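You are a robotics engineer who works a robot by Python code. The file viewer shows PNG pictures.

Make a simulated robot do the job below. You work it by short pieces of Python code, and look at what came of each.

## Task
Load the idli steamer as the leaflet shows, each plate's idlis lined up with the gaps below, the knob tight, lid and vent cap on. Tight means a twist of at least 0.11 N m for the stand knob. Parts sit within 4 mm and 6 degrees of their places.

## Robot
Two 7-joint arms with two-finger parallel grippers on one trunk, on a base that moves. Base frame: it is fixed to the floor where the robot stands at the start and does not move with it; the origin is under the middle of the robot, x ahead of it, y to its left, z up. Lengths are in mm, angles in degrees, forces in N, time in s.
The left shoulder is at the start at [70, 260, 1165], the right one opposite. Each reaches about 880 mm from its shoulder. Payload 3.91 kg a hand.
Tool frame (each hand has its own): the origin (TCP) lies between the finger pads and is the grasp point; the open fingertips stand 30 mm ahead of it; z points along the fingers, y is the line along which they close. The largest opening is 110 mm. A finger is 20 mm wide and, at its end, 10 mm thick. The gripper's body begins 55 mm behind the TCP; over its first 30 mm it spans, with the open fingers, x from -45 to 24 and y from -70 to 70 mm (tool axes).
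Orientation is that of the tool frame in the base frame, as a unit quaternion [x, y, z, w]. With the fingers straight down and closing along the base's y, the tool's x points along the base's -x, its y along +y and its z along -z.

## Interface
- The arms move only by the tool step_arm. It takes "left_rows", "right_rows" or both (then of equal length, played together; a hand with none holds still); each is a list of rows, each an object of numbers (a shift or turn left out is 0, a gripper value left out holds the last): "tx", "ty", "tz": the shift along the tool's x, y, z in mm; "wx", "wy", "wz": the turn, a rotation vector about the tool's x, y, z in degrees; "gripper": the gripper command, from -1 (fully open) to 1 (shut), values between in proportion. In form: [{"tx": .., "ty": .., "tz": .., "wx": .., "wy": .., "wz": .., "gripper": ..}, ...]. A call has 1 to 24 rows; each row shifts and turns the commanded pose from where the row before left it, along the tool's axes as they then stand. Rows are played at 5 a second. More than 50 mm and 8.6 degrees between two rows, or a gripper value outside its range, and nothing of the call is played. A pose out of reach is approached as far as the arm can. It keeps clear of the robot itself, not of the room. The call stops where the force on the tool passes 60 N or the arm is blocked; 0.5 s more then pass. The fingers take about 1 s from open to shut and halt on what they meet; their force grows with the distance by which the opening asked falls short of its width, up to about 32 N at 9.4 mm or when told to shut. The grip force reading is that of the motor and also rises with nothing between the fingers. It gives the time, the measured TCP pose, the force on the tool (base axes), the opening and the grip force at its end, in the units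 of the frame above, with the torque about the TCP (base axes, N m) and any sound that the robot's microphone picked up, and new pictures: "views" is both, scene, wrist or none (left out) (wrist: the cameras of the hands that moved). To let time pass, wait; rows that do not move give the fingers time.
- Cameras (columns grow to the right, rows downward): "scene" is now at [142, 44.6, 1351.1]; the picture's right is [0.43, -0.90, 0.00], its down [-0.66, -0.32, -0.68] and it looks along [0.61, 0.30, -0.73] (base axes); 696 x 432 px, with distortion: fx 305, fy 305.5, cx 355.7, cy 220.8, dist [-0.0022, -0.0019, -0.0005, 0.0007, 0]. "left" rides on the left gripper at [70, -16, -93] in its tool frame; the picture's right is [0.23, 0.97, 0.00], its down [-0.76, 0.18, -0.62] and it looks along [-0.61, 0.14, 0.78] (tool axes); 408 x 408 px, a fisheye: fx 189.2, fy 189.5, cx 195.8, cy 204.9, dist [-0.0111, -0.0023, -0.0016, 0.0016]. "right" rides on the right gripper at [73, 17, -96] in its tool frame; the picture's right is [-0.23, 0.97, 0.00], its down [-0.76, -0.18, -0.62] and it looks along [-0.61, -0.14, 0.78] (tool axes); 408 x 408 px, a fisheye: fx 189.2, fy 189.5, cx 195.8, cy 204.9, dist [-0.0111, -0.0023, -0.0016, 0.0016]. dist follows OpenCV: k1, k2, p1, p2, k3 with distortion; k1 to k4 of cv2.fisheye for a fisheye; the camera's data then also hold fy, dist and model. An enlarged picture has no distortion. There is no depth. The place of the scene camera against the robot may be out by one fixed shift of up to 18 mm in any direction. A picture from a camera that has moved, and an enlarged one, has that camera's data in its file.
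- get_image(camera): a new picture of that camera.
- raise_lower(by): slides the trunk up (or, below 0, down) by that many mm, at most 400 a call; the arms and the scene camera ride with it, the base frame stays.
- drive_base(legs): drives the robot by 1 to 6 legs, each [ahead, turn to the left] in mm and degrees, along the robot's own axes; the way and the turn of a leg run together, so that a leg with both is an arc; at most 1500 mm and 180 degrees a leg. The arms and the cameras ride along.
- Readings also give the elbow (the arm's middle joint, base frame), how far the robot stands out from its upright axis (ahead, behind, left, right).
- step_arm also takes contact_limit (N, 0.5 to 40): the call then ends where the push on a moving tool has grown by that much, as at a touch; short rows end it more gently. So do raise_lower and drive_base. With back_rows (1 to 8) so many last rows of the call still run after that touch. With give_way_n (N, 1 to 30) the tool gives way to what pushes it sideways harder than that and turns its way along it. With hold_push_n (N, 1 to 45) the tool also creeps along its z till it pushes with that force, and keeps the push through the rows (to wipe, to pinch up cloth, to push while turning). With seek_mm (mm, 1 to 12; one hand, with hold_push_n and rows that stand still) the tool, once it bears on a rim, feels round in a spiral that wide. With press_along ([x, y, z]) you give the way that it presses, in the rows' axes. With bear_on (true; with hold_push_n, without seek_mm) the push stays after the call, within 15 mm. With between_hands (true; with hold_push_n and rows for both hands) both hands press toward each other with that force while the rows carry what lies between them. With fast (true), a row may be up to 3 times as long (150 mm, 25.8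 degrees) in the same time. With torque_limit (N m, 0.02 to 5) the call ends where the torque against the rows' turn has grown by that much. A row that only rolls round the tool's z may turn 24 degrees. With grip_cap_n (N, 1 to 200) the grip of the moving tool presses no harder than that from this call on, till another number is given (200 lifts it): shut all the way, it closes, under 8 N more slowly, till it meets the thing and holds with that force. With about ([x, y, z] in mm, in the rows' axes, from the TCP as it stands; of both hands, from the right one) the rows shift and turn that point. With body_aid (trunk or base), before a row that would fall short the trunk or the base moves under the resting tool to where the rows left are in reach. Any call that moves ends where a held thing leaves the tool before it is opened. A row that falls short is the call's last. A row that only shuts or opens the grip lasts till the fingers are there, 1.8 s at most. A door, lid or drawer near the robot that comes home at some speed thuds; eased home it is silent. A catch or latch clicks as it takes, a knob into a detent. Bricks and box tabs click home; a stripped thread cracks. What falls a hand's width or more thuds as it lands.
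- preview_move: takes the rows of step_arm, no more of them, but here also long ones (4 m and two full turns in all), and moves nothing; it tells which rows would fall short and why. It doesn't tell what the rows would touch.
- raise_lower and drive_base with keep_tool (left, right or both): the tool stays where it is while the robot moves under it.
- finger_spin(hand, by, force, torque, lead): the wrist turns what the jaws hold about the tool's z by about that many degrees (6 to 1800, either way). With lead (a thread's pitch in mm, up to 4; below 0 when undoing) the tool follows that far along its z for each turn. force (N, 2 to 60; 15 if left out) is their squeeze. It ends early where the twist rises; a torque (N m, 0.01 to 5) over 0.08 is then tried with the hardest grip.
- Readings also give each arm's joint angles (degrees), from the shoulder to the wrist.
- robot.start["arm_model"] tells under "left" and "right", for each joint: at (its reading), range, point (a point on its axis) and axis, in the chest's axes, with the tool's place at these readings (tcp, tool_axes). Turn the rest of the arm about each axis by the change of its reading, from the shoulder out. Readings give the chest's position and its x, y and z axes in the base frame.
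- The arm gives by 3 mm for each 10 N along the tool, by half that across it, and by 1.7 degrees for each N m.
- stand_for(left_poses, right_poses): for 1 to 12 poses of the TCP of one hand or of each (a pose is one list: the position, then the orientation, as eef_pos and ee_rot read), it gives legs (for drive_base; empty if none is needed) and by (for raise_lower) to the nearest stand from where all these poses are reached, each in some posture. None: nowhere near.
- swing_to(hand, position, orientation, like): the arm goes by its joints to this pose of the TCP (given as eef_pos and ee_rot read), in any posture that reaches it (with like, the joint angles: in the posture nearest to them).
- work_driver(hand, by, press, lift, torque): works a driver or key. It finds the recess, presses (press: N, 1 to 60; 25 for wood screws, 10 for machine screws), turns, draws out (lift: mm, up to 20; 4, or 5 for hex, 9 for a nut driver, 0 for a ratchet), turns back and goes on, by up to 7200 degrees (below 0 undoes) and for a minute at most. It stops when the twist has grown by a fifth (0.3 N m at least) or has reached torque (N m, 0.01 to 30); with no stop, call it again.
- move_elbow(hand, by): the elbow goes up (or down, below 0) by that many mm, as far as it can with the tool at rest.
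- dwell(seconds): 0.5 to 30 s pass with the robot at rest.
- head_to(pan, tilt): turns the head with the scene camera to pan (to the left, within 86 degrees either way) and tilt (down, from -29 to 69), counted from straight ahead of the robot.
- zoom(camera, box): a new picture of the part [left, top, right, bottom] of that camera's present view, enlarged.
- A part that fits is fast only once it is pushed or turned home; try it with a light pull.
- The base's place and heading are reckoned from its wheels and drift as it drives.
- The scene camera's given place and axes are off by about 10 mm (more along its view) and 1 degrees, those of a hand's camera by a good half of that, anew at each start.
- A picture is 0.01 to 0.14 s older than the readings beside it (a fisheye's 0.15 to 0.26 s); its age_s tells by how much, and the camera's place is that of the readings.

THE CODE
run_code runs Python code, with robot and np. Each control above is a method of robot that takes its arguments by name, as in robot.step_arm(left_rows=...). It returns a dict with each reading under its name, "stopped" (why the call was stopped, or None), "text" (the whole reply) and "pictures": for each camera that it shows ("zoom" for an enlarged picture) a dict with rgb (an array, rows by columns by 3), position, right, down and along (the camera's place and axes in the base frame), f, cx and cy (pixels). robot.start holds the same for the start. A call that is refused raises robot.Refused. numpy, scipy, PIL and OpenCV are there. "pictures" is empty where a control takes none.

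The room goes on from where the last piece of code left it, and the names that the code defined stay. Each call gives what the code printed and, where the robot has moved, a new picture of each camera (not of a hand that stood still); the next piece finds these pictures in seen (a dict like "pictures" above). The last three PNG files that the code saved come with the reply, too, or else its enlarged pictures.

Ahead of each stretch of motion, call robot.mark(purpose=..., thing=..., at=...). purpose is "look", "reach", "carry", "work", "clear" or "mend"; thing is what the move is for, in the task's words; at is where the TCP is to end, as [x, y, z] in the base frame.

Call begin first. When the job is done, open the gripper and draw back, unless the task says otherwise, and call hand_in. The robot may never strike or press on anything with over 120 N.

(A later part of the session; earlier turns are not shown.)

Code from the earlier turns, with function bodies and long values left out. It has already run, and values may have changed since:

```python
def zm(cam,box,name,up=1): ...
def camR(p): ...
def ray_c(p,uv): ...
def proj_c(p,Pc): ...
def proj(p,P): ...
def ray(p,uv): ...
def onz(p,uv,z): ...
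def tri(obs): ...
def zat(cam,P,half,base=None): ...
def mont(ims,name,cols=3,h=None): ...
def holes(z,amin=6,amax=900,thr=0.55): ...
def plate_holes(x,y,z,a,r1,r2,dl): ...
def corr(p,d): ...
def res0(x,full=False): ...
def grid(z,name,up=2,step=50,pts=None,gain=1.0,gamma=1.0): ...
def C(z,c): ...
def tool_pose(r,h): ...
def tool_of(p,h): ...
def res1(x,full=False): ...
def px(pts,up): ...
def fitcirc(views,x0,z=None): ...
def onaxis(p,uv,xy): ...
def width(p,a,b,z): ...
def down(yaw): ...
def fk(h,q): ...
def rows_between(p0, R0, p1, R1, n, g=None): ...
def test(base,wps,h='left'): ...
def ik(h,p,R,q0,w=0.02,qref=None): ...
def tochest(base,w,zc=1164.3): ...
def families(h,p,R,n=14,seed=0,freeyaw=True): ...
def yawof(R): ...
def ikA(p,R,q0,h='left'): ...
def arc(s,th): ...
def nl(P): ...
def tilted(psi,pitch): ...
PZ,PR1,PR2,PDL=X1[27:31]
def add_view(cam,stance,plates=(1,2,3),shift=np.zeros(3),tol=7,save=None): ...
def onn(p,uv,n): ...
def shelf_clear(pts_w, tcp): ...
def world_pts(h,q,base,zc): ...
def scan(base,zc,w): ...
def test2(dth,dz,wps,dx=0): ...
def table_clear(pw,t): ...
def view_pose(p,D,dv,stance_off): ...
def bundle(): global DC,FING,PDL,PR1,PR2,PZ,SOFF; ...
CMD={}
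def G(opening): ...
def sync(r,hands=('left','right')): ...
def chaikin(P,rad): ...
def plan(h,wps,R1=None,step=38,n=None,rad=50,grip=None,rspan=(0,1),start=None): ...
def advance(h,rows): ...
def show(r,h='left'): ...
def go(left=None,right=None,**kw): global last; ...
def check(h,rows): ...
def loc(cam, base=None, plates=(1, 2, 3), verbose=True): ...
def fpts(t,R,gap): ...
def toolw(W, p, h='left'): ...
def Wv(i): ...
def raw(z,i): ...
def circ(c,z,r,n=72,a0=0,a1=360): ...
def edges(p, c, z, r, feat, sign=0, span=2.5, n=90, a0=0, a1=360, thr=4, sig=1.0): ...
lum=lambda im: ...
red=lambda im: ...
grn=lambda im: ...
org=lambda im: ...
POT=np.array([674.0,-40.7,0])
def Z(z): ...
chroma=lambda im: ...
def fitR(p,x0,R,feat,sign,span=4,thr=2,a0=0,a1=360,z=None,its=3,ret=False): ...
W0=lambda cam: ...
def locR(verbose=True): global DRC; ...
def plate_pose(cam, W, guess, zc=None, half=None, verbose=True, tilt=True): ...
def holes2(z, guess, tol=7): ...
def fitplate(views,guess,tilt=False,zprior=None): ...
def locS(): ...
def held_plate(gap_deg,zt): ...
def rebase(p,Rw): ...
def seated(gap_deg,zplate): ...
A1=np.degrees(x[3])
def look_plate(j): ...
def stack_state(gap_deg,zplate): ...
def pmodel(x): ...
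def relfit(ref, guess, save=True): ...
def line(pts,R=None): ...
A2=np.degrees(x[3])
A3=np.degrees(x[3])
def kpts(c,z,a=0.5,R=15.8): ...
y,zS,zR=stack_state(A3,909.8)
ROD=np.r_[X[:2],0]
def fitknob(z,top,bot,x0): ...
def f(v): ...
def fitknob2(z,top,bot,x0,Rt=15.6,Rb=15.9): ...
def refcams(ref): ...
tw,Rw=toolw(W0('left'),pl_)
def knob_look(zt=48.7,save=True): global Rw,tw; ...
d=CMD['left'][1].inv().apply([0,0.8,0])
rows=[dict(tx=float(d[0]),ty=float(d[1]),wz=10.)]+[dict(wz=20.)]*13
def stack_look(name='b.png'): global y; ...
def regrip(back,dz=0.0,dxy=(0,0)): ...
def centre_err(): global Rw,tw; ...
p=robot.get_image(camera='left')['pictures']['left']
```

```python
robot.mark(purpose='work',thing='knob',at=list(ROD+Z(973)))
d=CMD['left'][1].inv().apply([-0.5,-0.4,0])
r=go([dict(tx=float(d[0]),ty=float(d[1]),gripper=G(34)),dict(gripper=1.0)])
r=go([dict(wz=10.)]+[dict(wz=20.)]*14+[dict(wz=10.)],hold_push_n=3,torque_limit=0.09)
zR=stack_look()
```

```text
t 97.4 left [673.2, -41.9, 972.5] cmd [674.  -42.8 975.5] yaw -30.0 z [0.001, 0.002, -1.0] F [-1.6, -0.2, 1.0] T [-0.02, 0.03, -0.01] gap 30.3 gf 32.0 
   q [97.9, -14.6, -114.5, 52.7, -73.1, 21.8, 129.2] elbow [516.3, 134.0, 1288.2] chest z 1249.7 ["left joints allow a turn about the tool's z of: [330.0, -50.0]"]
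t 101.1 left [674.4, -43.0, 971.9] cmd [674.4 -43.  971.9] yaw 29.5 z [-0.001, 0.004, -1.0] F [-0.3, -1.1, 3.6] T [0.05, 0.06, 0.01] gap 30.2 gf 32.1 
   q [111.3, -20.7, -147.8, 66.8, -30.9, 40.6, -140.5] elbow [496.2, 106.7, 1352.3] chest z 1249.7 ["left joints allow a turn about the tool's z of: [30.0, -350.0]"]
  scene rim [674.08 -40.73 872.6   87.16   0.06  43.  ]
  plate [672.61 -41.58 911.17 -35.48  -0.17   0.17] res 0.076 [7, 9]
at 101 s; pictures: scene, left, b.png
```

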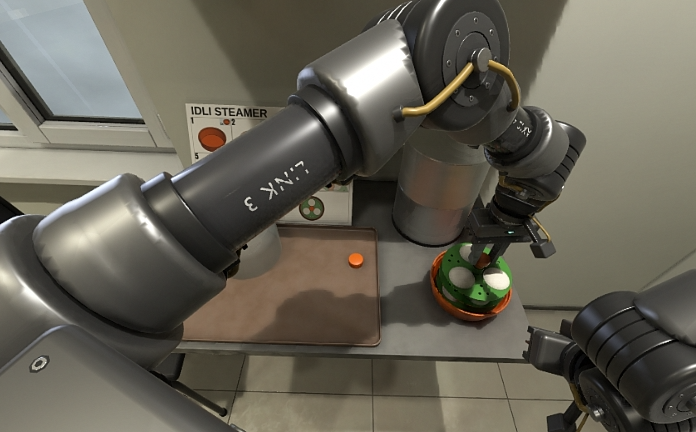

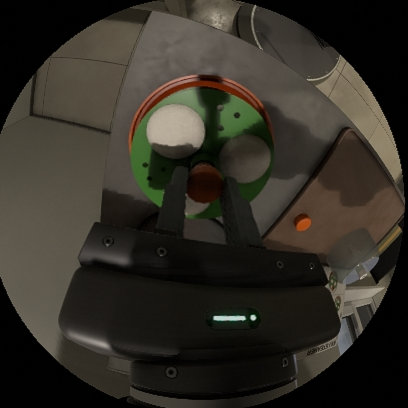

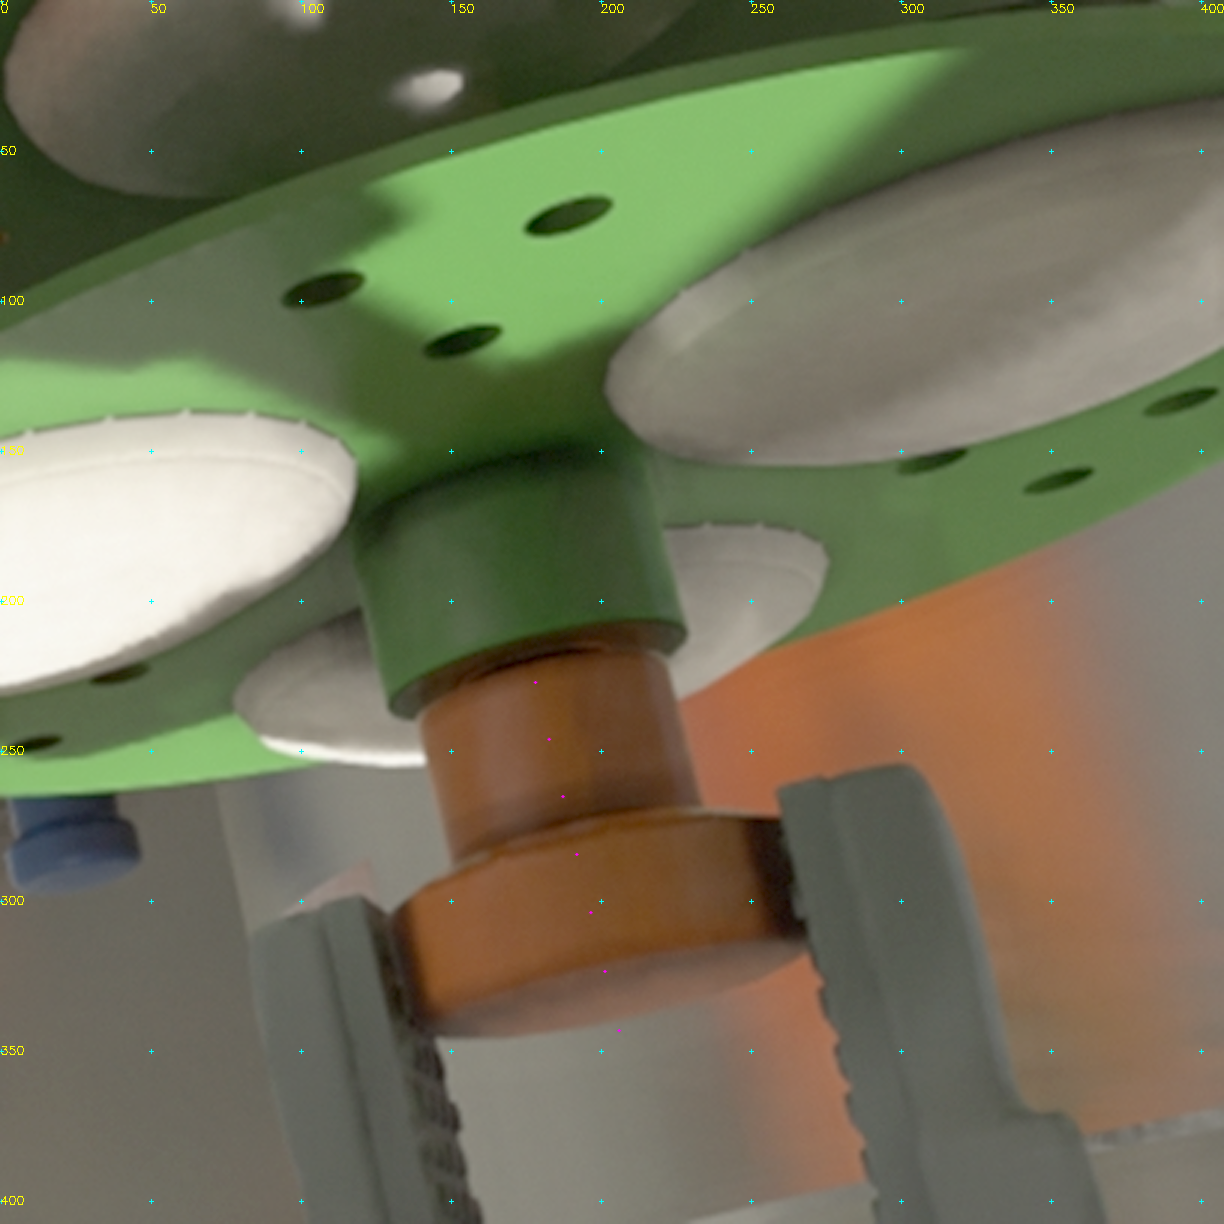

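```python
robot.mark(purpose='work',thing='knob',at=list(ROD+Z(972)))
r=regrip(300,dz=-0.8)
d=CMD['left'][1].inv().apply([-0.3,0.0,0])
r=go([dict(tx=float(d[0]),ty=float(d[1]),gripper=G(34)),dict(gripper=1.0)])
r=go([dict(wz=10.)]+[dict(wz=20.)]*10+[dict(wz=15.)]*6,hold_push_n=3,torque_limit=0.09)
zR=stack_look()
```

```text
t 105.0 left [673.8, -44.4, 972.1] cmd [674.4 -43.  972.7] yaw -30.1 z [0.001, 0.004, -1.0] F [-0.3, 0.2, -0.5] T [-0.04, -0.01, -0.01] gap 40.0 gf 0.0 
   q [97.4, -14.8, -114.6, 52.4, -73.0, 21.4, 129.0] elbow [519.6, 134.0, 1285.2] chest z 1252.4 ["left joints allow a turn about the tool's z of: [330.0, -50.0]"]
t 106.4 left [673.4, -42.8, 972.3] cmd [674.1 -43.  972.7] yaw -30.1 z [0.002, 0.006, -1.0] F [-0.1, 0.2, -0.4] T [0.01, -0.03, 0.01] gap 30.1 gf 32.0 
   q [97.4, -14.8, -114.4, 52.5, -73.1, 21.3, 129.1] elbow [519.6, 134.0, 1285.2] chest z 1252.4 ["left joints allow a turn about the tool's z of: [330.0, -50.0]"]
t 110.3 left [671.5, -44.3, 970.7] cmd [671.5 -44.3 970.7] yaw 29.7 z [-0.001, 0.004, -1.0] F [0.1, 1.0, 1.0] T [0.01, -0.04, -0.01] gap 30.1 gf 32.1 
   q [111.0, -20.8, -147.8, 66.8, -30.8, 40.4, -140.3] elbow [494.1, 107.5, 1351.6] chest z 1252.4 ["left joints allow a turn about the tool's z of: [30.0, -350.0]"]
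  scene rim [674.04 -40.8  872.6   87.21   0.07  47.  ]
  plate [671.44 -42.41 910.82 -36.25  -0.18   0.17] res 0.067 [7, 9]
at 110 s; pictures: scene, b.png
```

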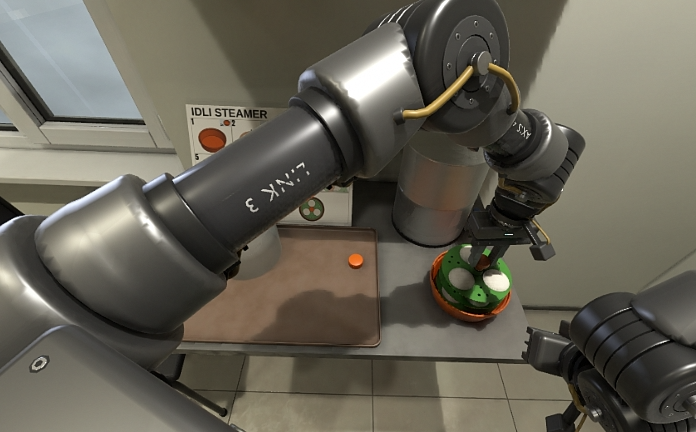

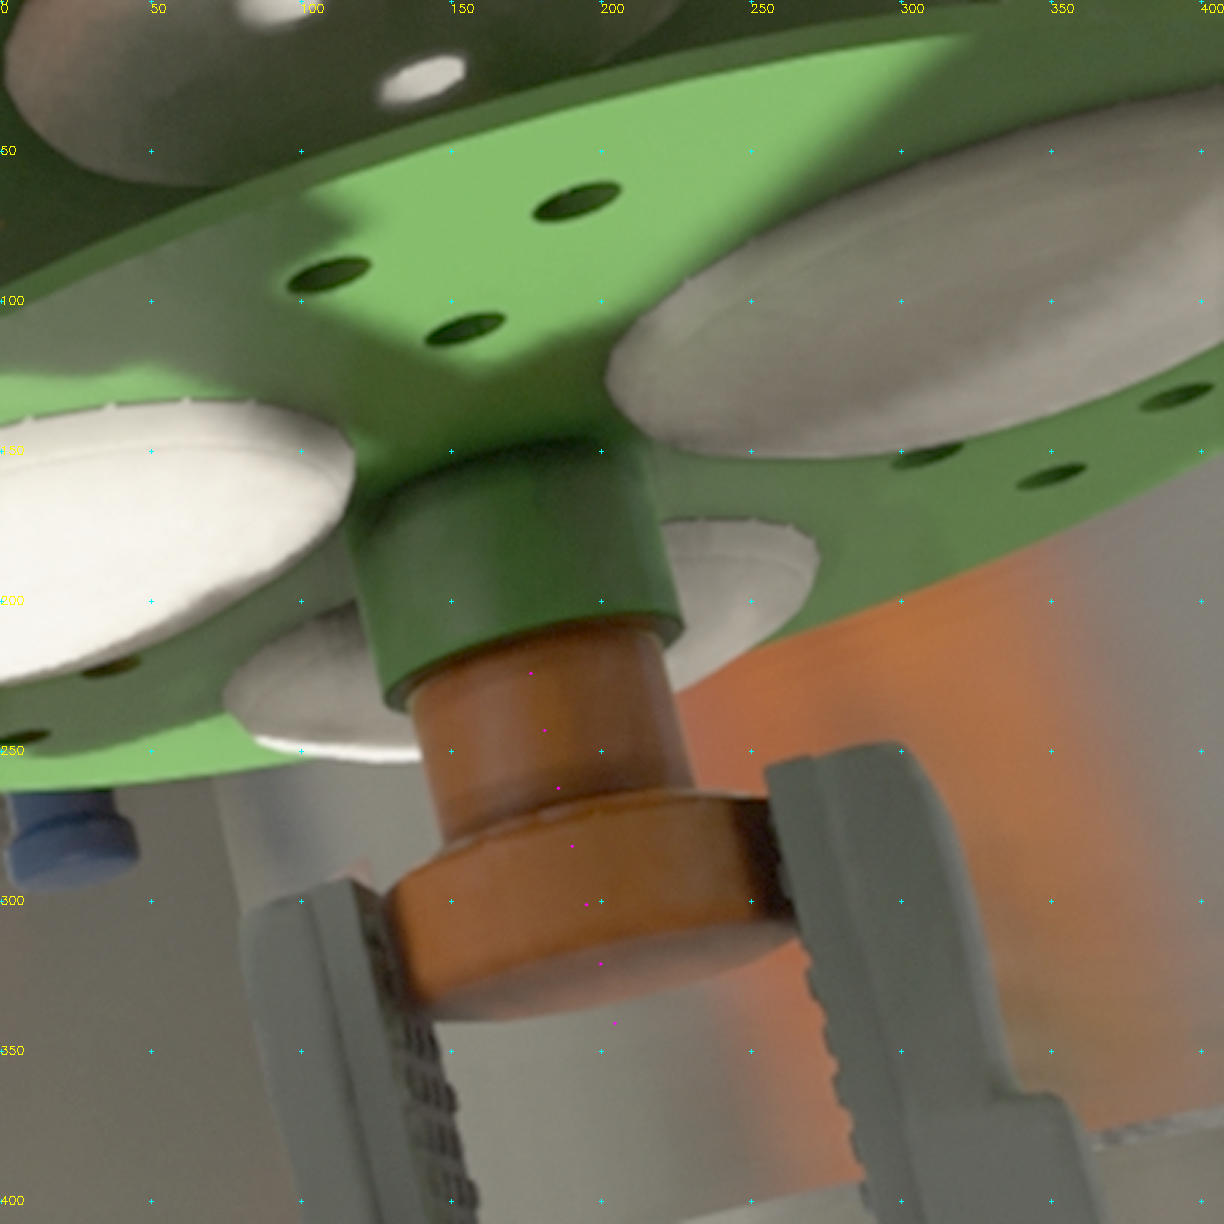

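```python
robot.mark(purpose='work',thing='knob',at=list(POT+Z(971)))
d=CMD['left'][1].inv().apply([1.8,1.5,0.3])
r=go([dict(tx=float(d[0]),ty=float(d[1]),tz=float(d[2]))])
r=regrip(300,dz=0)
r=go([dict(gripper=G(34)),dict(gripper=1.0)])
r=go([dict(wz=8.)]*24,hold_push_n=10,torque_limit=0.09)
r=robot.dwell(seconds=0.6); show(r)
zR=stack_look()
```

```text
t 111.4 left [673.7, -42.4, 970.7] cmd [673.3 -42.8 971. ] yaw 29.8 z [-0.003, 0.003, -1.0] F [-0.9, -1.2, 1.4] T [-0.04, 0.06, 0.01] gap 30.1 gf 31.9 
   q [110.2, -20.3, -146.4, 65.7, -33.4, 40.4, -142.2] elbow [497.6, 110.9, 1348.2] chest z 1251.9 ["left joints allow a turn about the tool's z of: [30.0, -350.0]"]
t 115.3 left [676.6, -41.8, 969.2] cmd [673.3 -42.8 971. ] yaw -30.0 z [-0.001, 0.002, -1.0] F [0.1, 0.0, -0.8] T [0.01, 0.01, -0.02] gap 40.2 gf 0.1 
   q [97.6, -14.9, -115.4, 51.8, -72.6, 22.4, 128.8] elbow [517.6, 133.4, 1283.0] chest z 1249.6 ["left joints allow a turn about the tool's z of: [330.0, -50.0]"]
t 116.2 left [676.6, -41.9, 968.9] cmd [673.3 -42.8 971. ] yaw -30.0 z [-0.002, 0.001, -1.0] F [0.4, -1.1, -0.7] T [-0.06, 0.02, 0.04] gap 30.2 gf 32.0 
   q [97.5, -14.7, -115.3, 51.9, -72.6, 22.3, 128.8] elbow [519.3, 131.0, 1285.0] chest z 1249.5 ["left joints allow a turn about the tool's z of: [330.0, -50.0]"]
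t 121.5 left [676.2, -40.7, 968.2] cmd [676.2 -40.7 968.2] yaw 138.1 z [-0.004, 0.001, -1.0] F [-1.7, 2.8, 9.2] T [-0.04, 0.09, 0.01] gap 29.9 gf 32.1 
   q [110.4, -20.4, -147.7, 65.9, -31.5, 40.6, -33.0] elbow [497.3, 111.4, 1345.9] chest z 1249.6 ["left joints allow a turn about the tool's z of: [130.0, -240.0]"]
t 122.1 left [676.3, -40.8, 968.2] cmd [676.2 -40.7 968.2] yaw 137.9 z [-0.004, 0.001, -1.0] F [-1.8, 2.4, 8.7] T [-0.04, 0.1, 0.0] gap 29.9 gf 31.9 
   q [110.4, -20.4, -147.7, 65.8, -31.5, 40.6, -33.1] elbow [497.3, 111.4, 1345.9] chest z 1249.6 []
  scene rim [674.34 -40.75 872.6   87.18   0.05  49.  ]
  plate [675.41 -39.78 910.97 -36.2   -0.08   0.16] res 0.045 [6, 9]
at 122 s; pictures: scene, left, b.png
```

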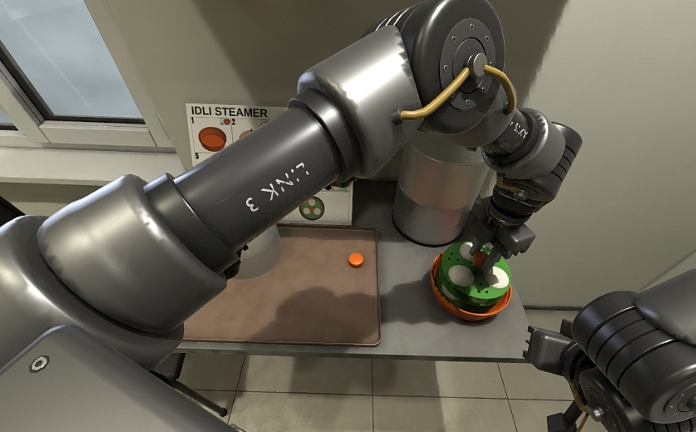

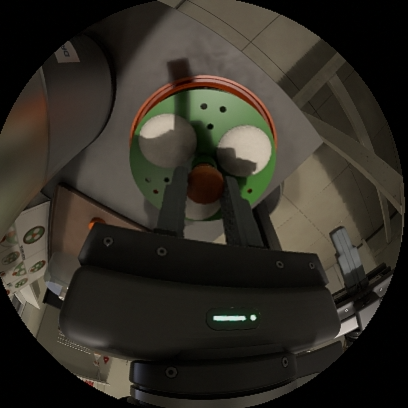

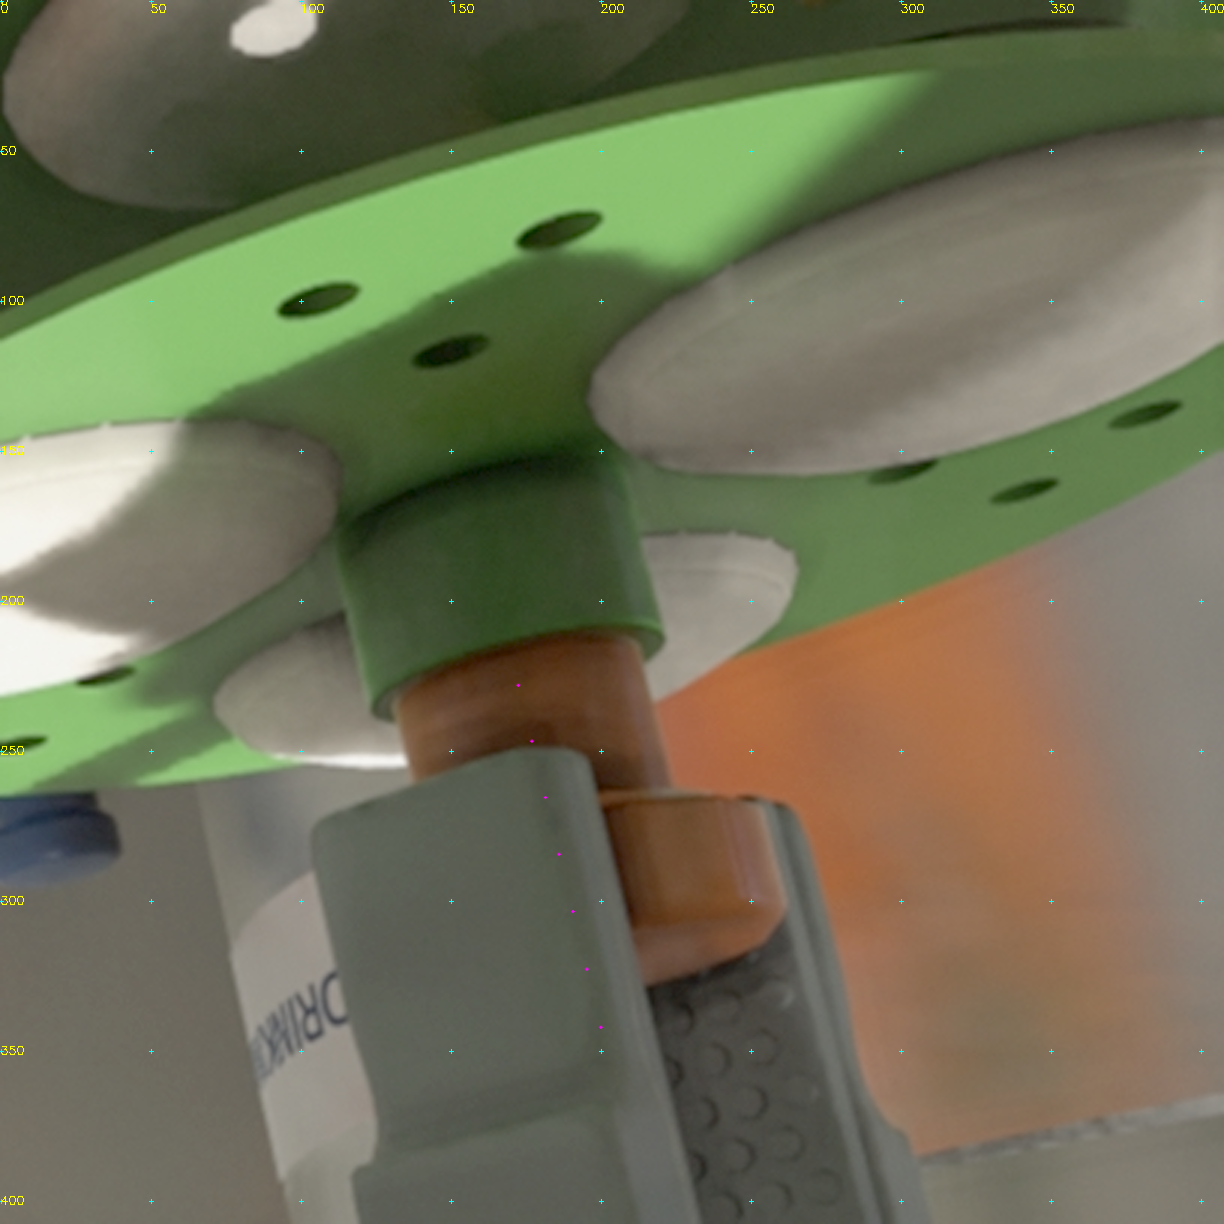

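```python
robot.mark(purpose='work',thing='knob',at=list(POT+Z(970)))
r=go([dict(wz=5.)]*22,hold_push_n=10,torque_limit=0.09)
r=robot.dwell(seconds=0.6); show(r)
zR=stack_look()
```

```text
t 124.6 left [676.7, -40.6, 968.2] cmd [676.7 -40.6 968.2] yaw 114.2 z [-0.001, -0.002, -1.0] F [0.3, 0.3, 0.0] T [0.0, 0.04, -0.06] gap 30.0 gf 31.5 
   q [110.5, -20.1, -147.2, 66.2, -31.9, 40.2, -57.3] elbow [495.6, 116.5, 1346.2] chest z 1250.2 ["left joints allow a turn about the tool's z of: [110.0, -270.0]", 'stopped in row 6 (left hand): the torque grew by the amount asked; the commanded pose is now the measured one']
t 125.2 left [676.7, -40.6, 968.2] cmd [676.7 -40.6 968.2] yaw 114.2 z [-0.001, -0.002, -1.0] F [0.2, -0.6, 0.2] T [0.03, 0.04, -0.06] gap 30.0 gf 32.0 
   q [110.5, -20.1, -147.3, 66.1, -31.9, 40.3, -57.2] elbow [496.4, 111.9, 1347.3] chest z 1250.4 []
  scene rim [674.42 -40.75 872.6   87.18   0.05  46.  ]
  plate [675.36 -39.88 911.17 -35.46  -0.21  -0.  ] res 0.056 [6, 8]
at 125 s; pictures: scene, left, b.png
```

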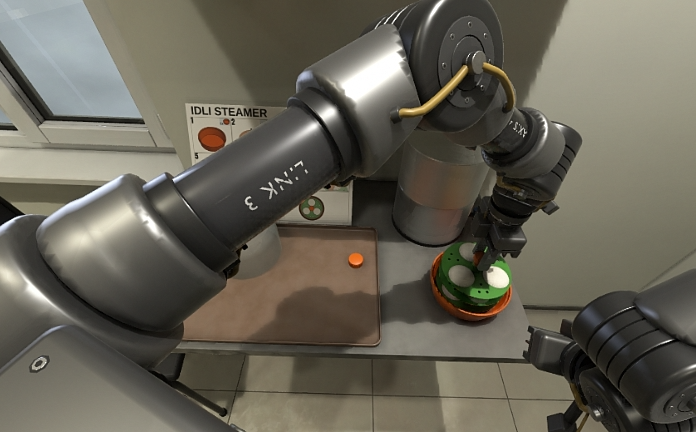

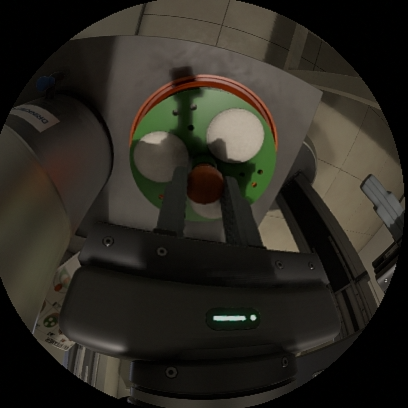

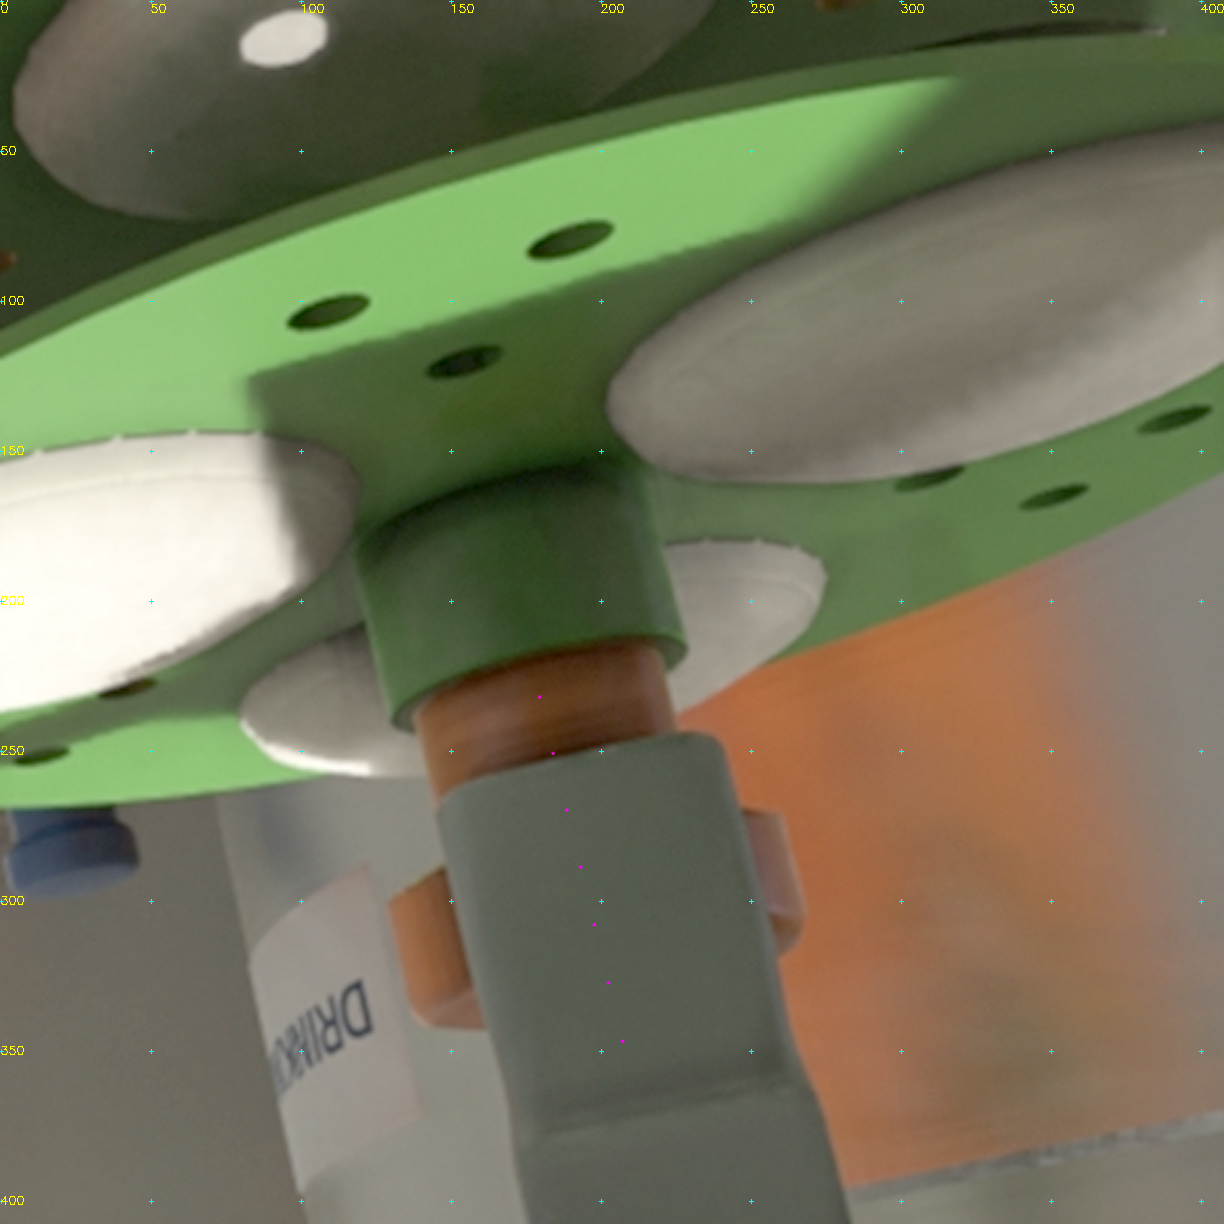

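```python
robot.mark(purpose='work',thing='knob',at=list(POT+Z(970)))
r=go([dict(tz=0)]*3+[dict(wz=1.)]*4+[dict(tz=0)]*3,hold_push_n=12,torque_limit=0.3,bear_on=True)
r=robot.dwell(seconds=0.5); show(r)
zR=stack_look()
```

```text
t 127.4 left [677.1, -40.8, 968.4] cmd [677.1 -40.8 968.4] yaw 110.2 z [0.002, -0.004, -1.0] F [-1.5, 0.7, 12.8] T [0.06, 0.14, 0.04] gap 30.0 gf 32.0 
   q [110.4, -20.2, -147.6, 65.9, -31.5, 40.4, -61.0] elbow [498.1, 110.7, 1347.9] chest z 1249.2 ["left joints allow a turn about the tool's z of: [110.0, -270.0]"]
t 127.9 left [677.1, -40.8, 968.4] cmd [677.1 -40.8 968.4] yaw 110.2 z [0.002, -0.004, -1.0] F [-0.5, 1.4, 12.8] T [0.0, 0.07, 0.03] gap 30.0 gf 32.1 
   q [110.3, -20.2, -147.7, 65.8, -31.4, 40.4, -61.0] elbow [495.7, 110.1, 1346.7] chest z 1249.2 []
  scene rim [674.48 -40.81 872.6   87.18   0.05  49.  ]
  plate [675.42 -40.04 911.18 -35.77  -0.14   0.06] res 0.059 [7, 8]
at 128 s; pictures: scene, left, b.png
```

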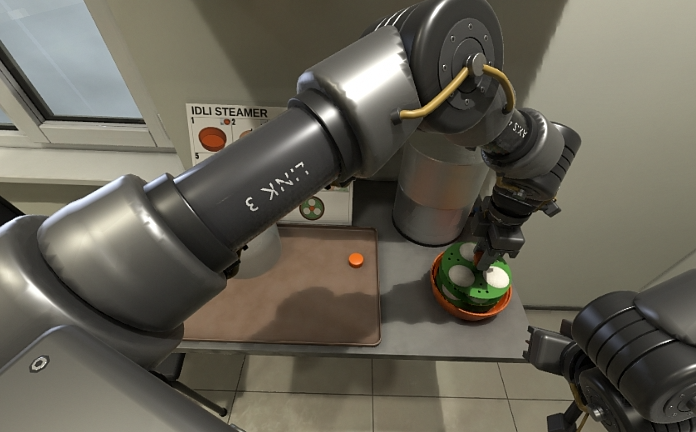

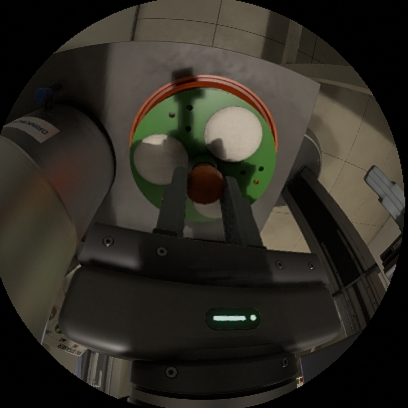

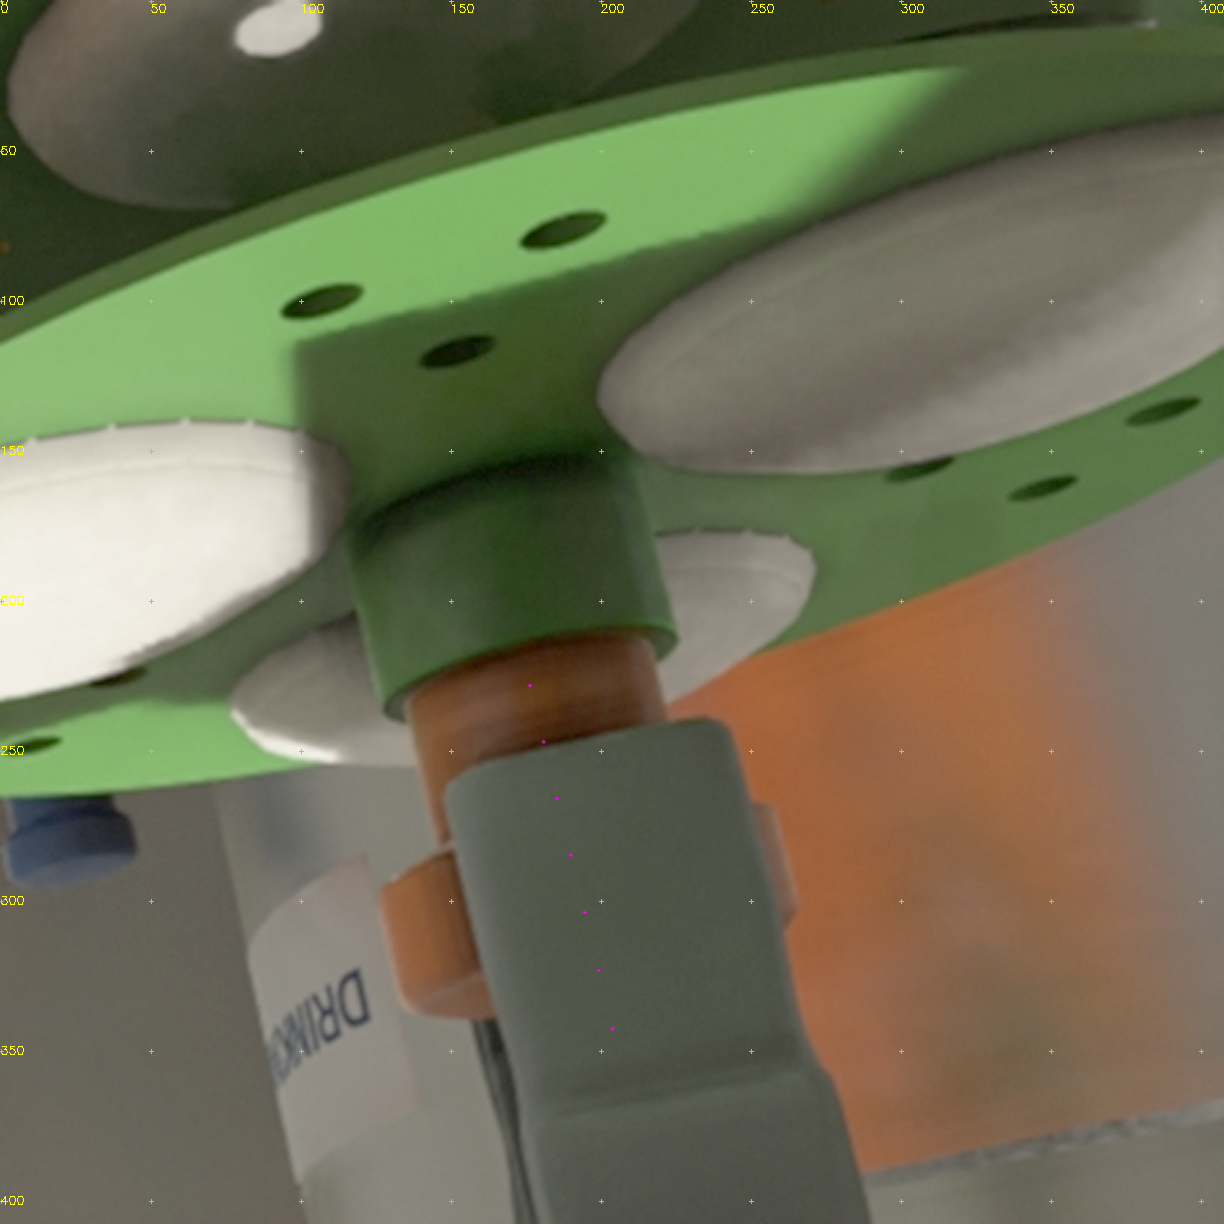

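```python
robot.mark(purpose='work',thing='knob',at=list(POT+Z(970)))
for i in range(4):
    r=go([dict(wz=1.)]*3+[dict(tz=0)]*3,hold_push_n=12,torque_limit=0.3,bear_on=True)
    T_=r['left_ft_torque'][2]
    if r['stopped'] or T_>0.10: break
r=robot.dwell(seconds=0.5); show(r)
zR=stack_look()
```

```text
t 129.3 left [677.2, -40.9, 968.4] cmd [677.2 -40.9 968.4] yaw 107.2 z [0.002, -0.004, -1.0] F [-1.4, 0.6, 12.5] T [0.05, 0.19, 0.01] gap 30.0 gf 31.4 
   q [110.3, -20.2, -147.7, 65.9, -31.3, 40.4, -64.1] elbow [499.5, 109.9, 1345.6] chest z 1249.2 ["left joints allow a turn about the tool's z of: [100.0, -270.0]"]
t 130.7 left [677.3, -41.0, 968.3] cmd [677.3 -41.  968.3] yaw 104.2 z [0.0, -0.003, -1.0] F [0.2, 1.5, 12.5] T [0.06, 0.15, 0.09] gap 30.0 gf 32.2 
   q [110.3, -20.3, -147.7, 65.7, -31.5, 40.5, -67.1] elbow [494.9, 109.8, 1344.4] chest z 1249.2 ["left joints allow a turn about the tool's z of: [100.0, -280.0]"]
t 132.1 left [677.4, -41.1, 968.3] cmd [677.4 -41.1 968.3] yaw 101.4 z [-0.001, -0.007, -1.0] F [-0.6, 1.0, 13.0] T [0.03, 0.11, 0.07] gap 30.0 gf 32.3 
   q [110.3, -20.2, -147.7, 65.8, -31.4, 40.4, -69.8] elbow [495.8, 109.7, 1348.1] chest z 1249.2 ["left joints allow a turn about the tool's z of: [100.0, -280.0]"]
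t 133.6 left [677.4, -41.0, 968.3] cmd [677.4 -41.  968.3] yaw 98.1 z [0.0, -0.006, -1.0] F [1.0, -0.7, 9.7] T [-0.01, 0.11, 0.06] gap 30.0 gf 32.0 
   q [110.4, -20.1, -147.6, 65.9, -31.4, 40.3, -73.0] elbow [495.9, 110.7, 1346.2] chest z 1249.2 ["left joints allow a turn about the tool's z of: [90.0, -280.0]"]
t 134.1 left [677.5, -41.0, 968.3] cmd [677.4 -41.  968.3] yaw 98.2 z [-0.001, -0.007, -1.0] F [0.7, -0.6, 10.6] T [0.0, 0.12, 0.05] gap 30.0 gf 32.1 
   q [110.4, -20.1, -147.6, 66.0, -31.3, 40.2, -73.1] elbow [495.9, 110.7, 1346.2] chest z 1249.2 []
  scene rim [674.5  -40.97 872.6   87.15   0.05  49.  ]
  plate [675.72 -40.28 910.9  -37.27  -0.11   0.23] res 0.068 [7, 8]
at 134 s; pictures: scene, left, b.png
```

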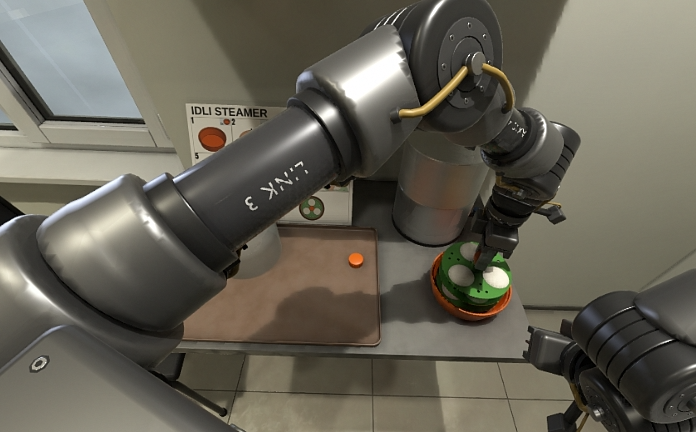

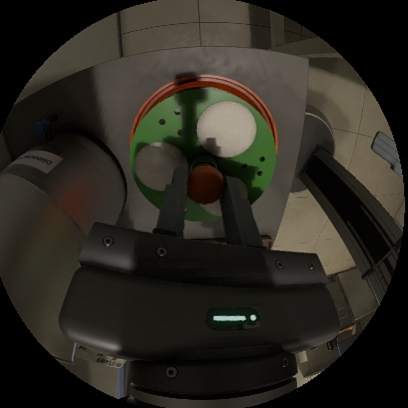

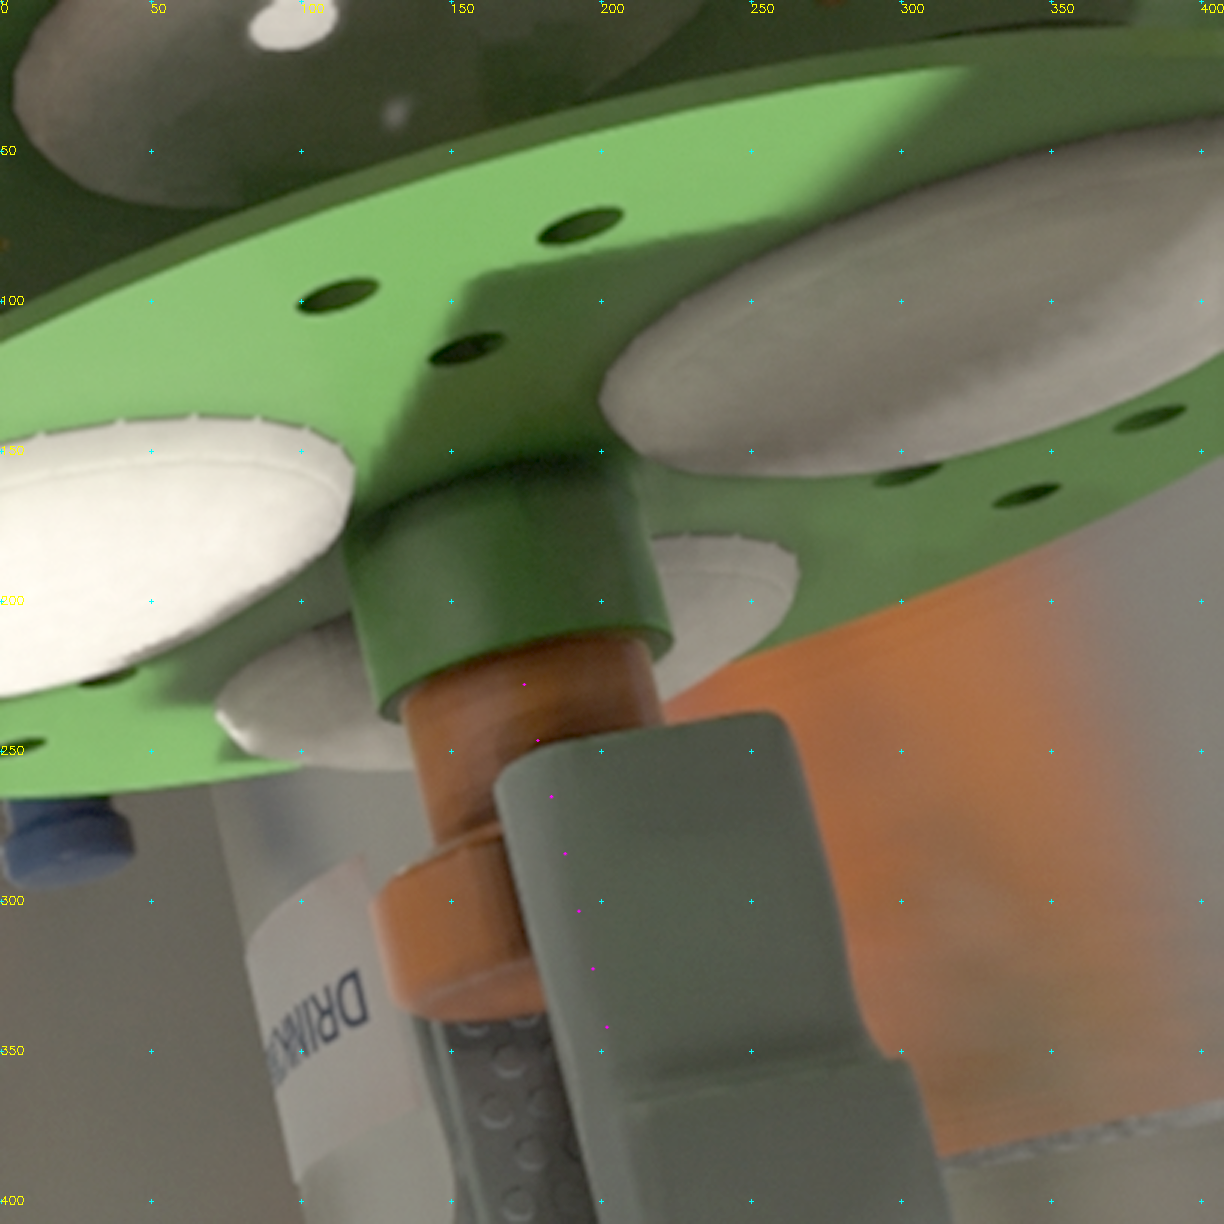

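```python
def all_angles(top):
    Ws=locS(); Wr=locR(False); out=[]
    g=[top[0],top[1],910.5,top[3]]
    vs=plate_pose('scene',Ws,g); vr=plate_pose('right',Wr,g); yy=fitplate([vs,vr],g,True)
    ims=[]
    for zz,a in((yy[2]-28,A2),(yy[2]-56,A1)):
        res=[]
        for cam,W in(('scene',Ws),('right',Wr)):
            g=[yy[0],yy[1],zz,np.radians(a)+yy[3]-np.radians(A3)]
            z,hs=plate_pose(cam,W,g)
            for k,uv,c in hs:
                P=onz(z,uv,zz)[0]; M=plate_holes(*g,PR1,PR2,PDL)[k]
                d=np.degrees(np.arctan2(P[1]-g[1],P[0]-g[0])-np.arctan2(M[1]-g[1],M[0]-g[0])); res.append((cam[0],k,round(float((d+180)%360-180+np.degrees(g[3])),1),round(float(np.linalg.norm(P[:2]-g[:2])-np.linalg.norm(M[:2]-g[:2])),1)))
        print('  z',round(zz),res)
    return yy
y=all_angles(y)
robot.mark(purpose='work',thing='knob',at=list(POT+Z(970)))
r=go([dict(wz=3.)]*5+[dict(tz=0)]*2,hold_push_n=18,torque_limit=0.3,bear_on=True)
r=robot.dwell(seconds=0.5); show(r)
y=all_angles(y)
```

```text
scene rim [674.52 -40.98 872.6   87.16   0.06  48.  ]
  plate [675.68 -40.22 910.98 -37.19  -0.05   0.18] res 0.061 [7, 8]
  z 883 [('s', 4, 23.2, -0.8), ('s', 5, 23.0, -0.3), ('r', 0, 28.1, -3.5), ('r', 3, 24.0, -0.8), ('r', 4, 23.5, -1.2), ('r', 5, 22.8, -0.7), ('r', 6, 23.3, 0.2), ('r', 7, 22.8, 0.4), ('r', 8, 24.2, -0.1)]
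  z 855 [('s', 8, -36.5, -0.6), ('r', 1, -28.5, 3.0), ('r', 2, -34.5, 2.5), ('r', 4, -38.1, 3.8), ('r', 5, -43.2, 3.3), ('r', 6, -36.4, -1.0)]
t 136.5 left [678.2, -40.5, 967.1] cmd [678.2 -40.5 967.1] yaw 83.4 z [0.001, -0.004, -1.0] F [0.3, -0.8, 17.9] T [0.05, 0.2, 0.09] gap 30.0 gf 31.9 
   q [110.1, -20.1, -147.5, 65.5, -31.7, 40.4, -88.1] elbow [495.9, 112.4, 1343.5] chest z 1249.3 ["left joints allow a turn about the tool's z of: [80.0, -300.0]"]
t 137.0 left [678.2, -40.5, 967.1] cmd [678.2 -40.5 967.1] yaw 83.4 z [-0.0, -0.006, -1.0] F [0.0, -1.1, 18.6] T [0.01, 0.18, 0.09] gap 30.0 gf 32.2 
   q [110.1, -20.1, -147.5, 65.5, -31.6, 40.4, -88.2] elbow [495.9, 112.4, 1343.5] chest z 1249.3 []
  scene rim [674.59 -40.87 872.6   87.15   0.06  49.  ]
  plate [675.74 -40.18 910.96 -38.17  -0.13   0.12] res 0.074 [8, 9]
  z 883 [('s', 4, 22.2, -0.8), ('s', 5, 22.0, -0.3), ('r', 0, 28.6, -3.2), ('r', 3, 22.6, -0.8), ('r', 4, 22.2, -1.3), ('r', 5, 21.7, -0.6), ('r', 6, 23.2, 0.1), ('r', 7, 23.8, 0.2), ('r', 8, 23.6, -0.2)]
  z 855 [('s', 8, -37.3, -0.8), ('r', 2, -34.3, 1.6), ('r', 4, -39.0, 6.2), ('r', 5, -43.7, 4.5), ('r', 6, -37.0, -1.1)]
at 137 s; pictures: scene, left, 598_zoom.png, 600_zoom.png, 602_zoom.png
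```

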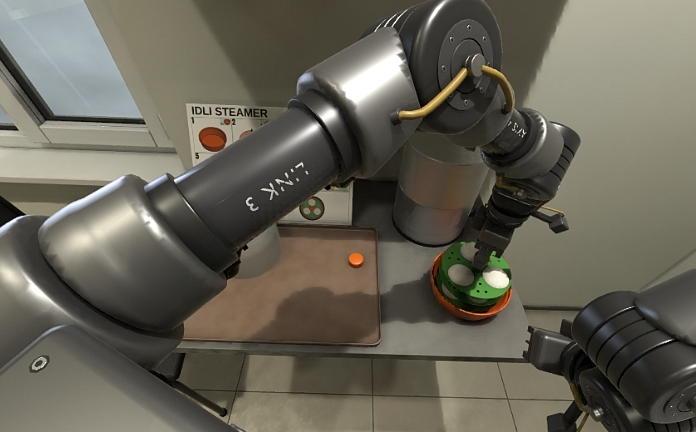

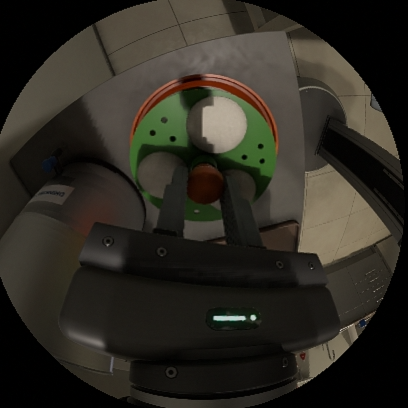

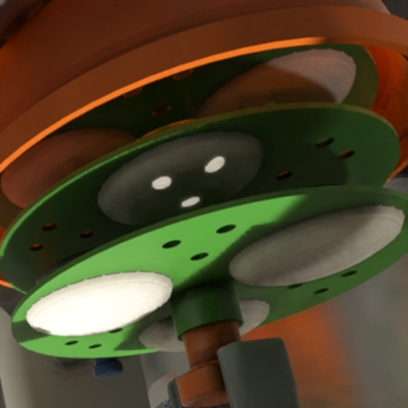

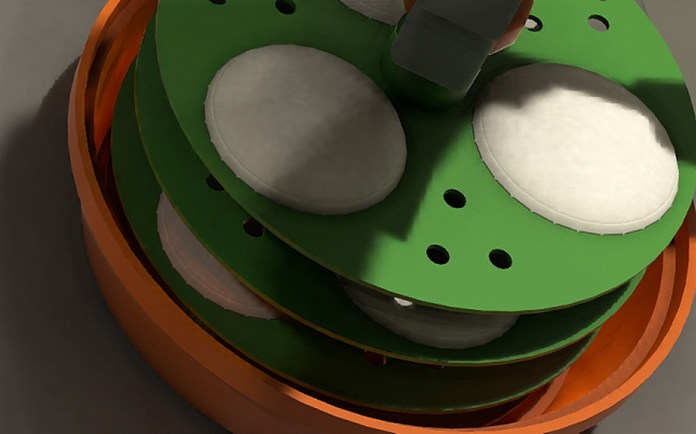

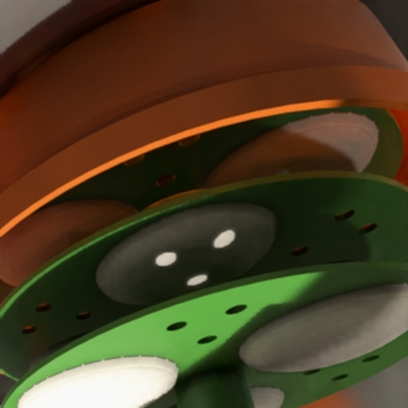

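```python
robot.mark(purpose='work',thing='knob',at=list(POT+Z(970)))
r=go([dict(wz=3.)]*8+[dict(tz=0)]*2,hold_push_n=18,torque_limit=0.2,bear_on=True)
r=robot.dwell(seconds=0.5); show(r); print(r['text'])
y=all_angles(y)
```

```text
t 141.6 left [678.5, -40.7, 966.9] cmd [678.5 -40.7 966.9] yaw 59.2 z [0.009, -0.004, -1.0] F [0.5, 0.4, 17.3] T [-0.05, -0.04, 0.09] gap 30.0 gf 32.2 
   q [110.1, -20.2, -147.4, 65.5, -31.9, 40.1, -112.4] elbow [495.9, 112.4, 1343.5] chest z 1249.3 ["left joints allow a turn about the tool's z of: [50.0, -320.0]"]
t 142.2 left [678.4, -40.7, 966.9] cmd [678.5 -40.7 966.9] yaw 59.2 z [0.009, -0.004, -1.0] F [1.5, -0.3, 18.3] T [-0.06, -0.03, 0.04] gap 30.0 gf 32.0 
   q [110.1, -20.2, -147.4, 65.5, -31.9, 40.1, -112.4] elbow [495.9, 112.4, 1343.5] chest z 1249.3 []
clock: 142.2
left_eef_pos: [678.4, -40.7, 966.9]
left_ee_rot: [-0.494, 0.869, -0.004, 0.003]
left_wrist_force: [1.5, -0.3, 18.3]
left_mean force: [0.17, 0.33, 18.48]
left_still pressing with: 18
left_ft_torque: [-0.06, -0.03, 0.04]
left_finger_gap: 30.0
left_grip_force: 32.0
left_joint angles: [110.1, -20.2, -147.4, 65.5, -31.9, 40.1, -112.4]
left_elbow: [495.9, 112.4, 1343.5]
right_eef_pos: [532.5, -159.7, 975.2]
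right_ee_rot: [-0.081, 0.936, 0.03, 0.341]
right_wrist_force: [-0.4, -1.1, 0.4]
right_mean force: [0.12, 0.0, 0.07]
right_ft_torque: [-0.03, -0.01, -0.03]
right_finger_gap: 0.0
right_grip_force: 16.1
right_joint angles: [109.5, 4.4, -136.9, 141.7, -67.2, -54.6, -145.0]
right_elbow: [520.3, -274.9, 1353.9]
trunk travel left (down, up): [-760.0, 180.0]
robot x, y, heading: [86.9, 0.6, -0.2]
stands out: [649.0, 284.0, 333.0, 350.0]
chest position: [86.2, -0.9, 1249.3]
chest axes: [[1.0, -0.0061, 0.0016], [0.0061, 1.0, -0.0001], [-0.0016, 0.0001, 1.0]]
head pan, tilt: [25.8, 47.1]
stops so far: 1
  scene rim [674.5  -40.95 872.6   87.16   0.05  48.  ]
  plate [675.53 -40.2  910.87 -40.61  -0.01   0.27] res 0.077 [8, 8]
  z 883 [('s', 4, 20.1, -1.0), ('s', 5, 19.8, -0.3), ('r', 0, 31.9, -2.9), ('r', 3, 20.5, -0.8), ('r', 4, 20.0, -1.2), ('r', 5, 19.5, -0.6), ('r', 6, 20.7, -0.1), ('r', 7, 21.5, 0.1), ('r', 8, 21.5, -0.4)]
  z 855 [('s', 8, -39.0, -0.6), ('r', 2, -35.6, -0.5), ('r', 5, -44.1, 5.8), ('r', 6, -38.8, -1.2)]
at 142 s; pictures: scene, left, 617_zoom.png, 619_zoom.png, 621_zoom.png
```

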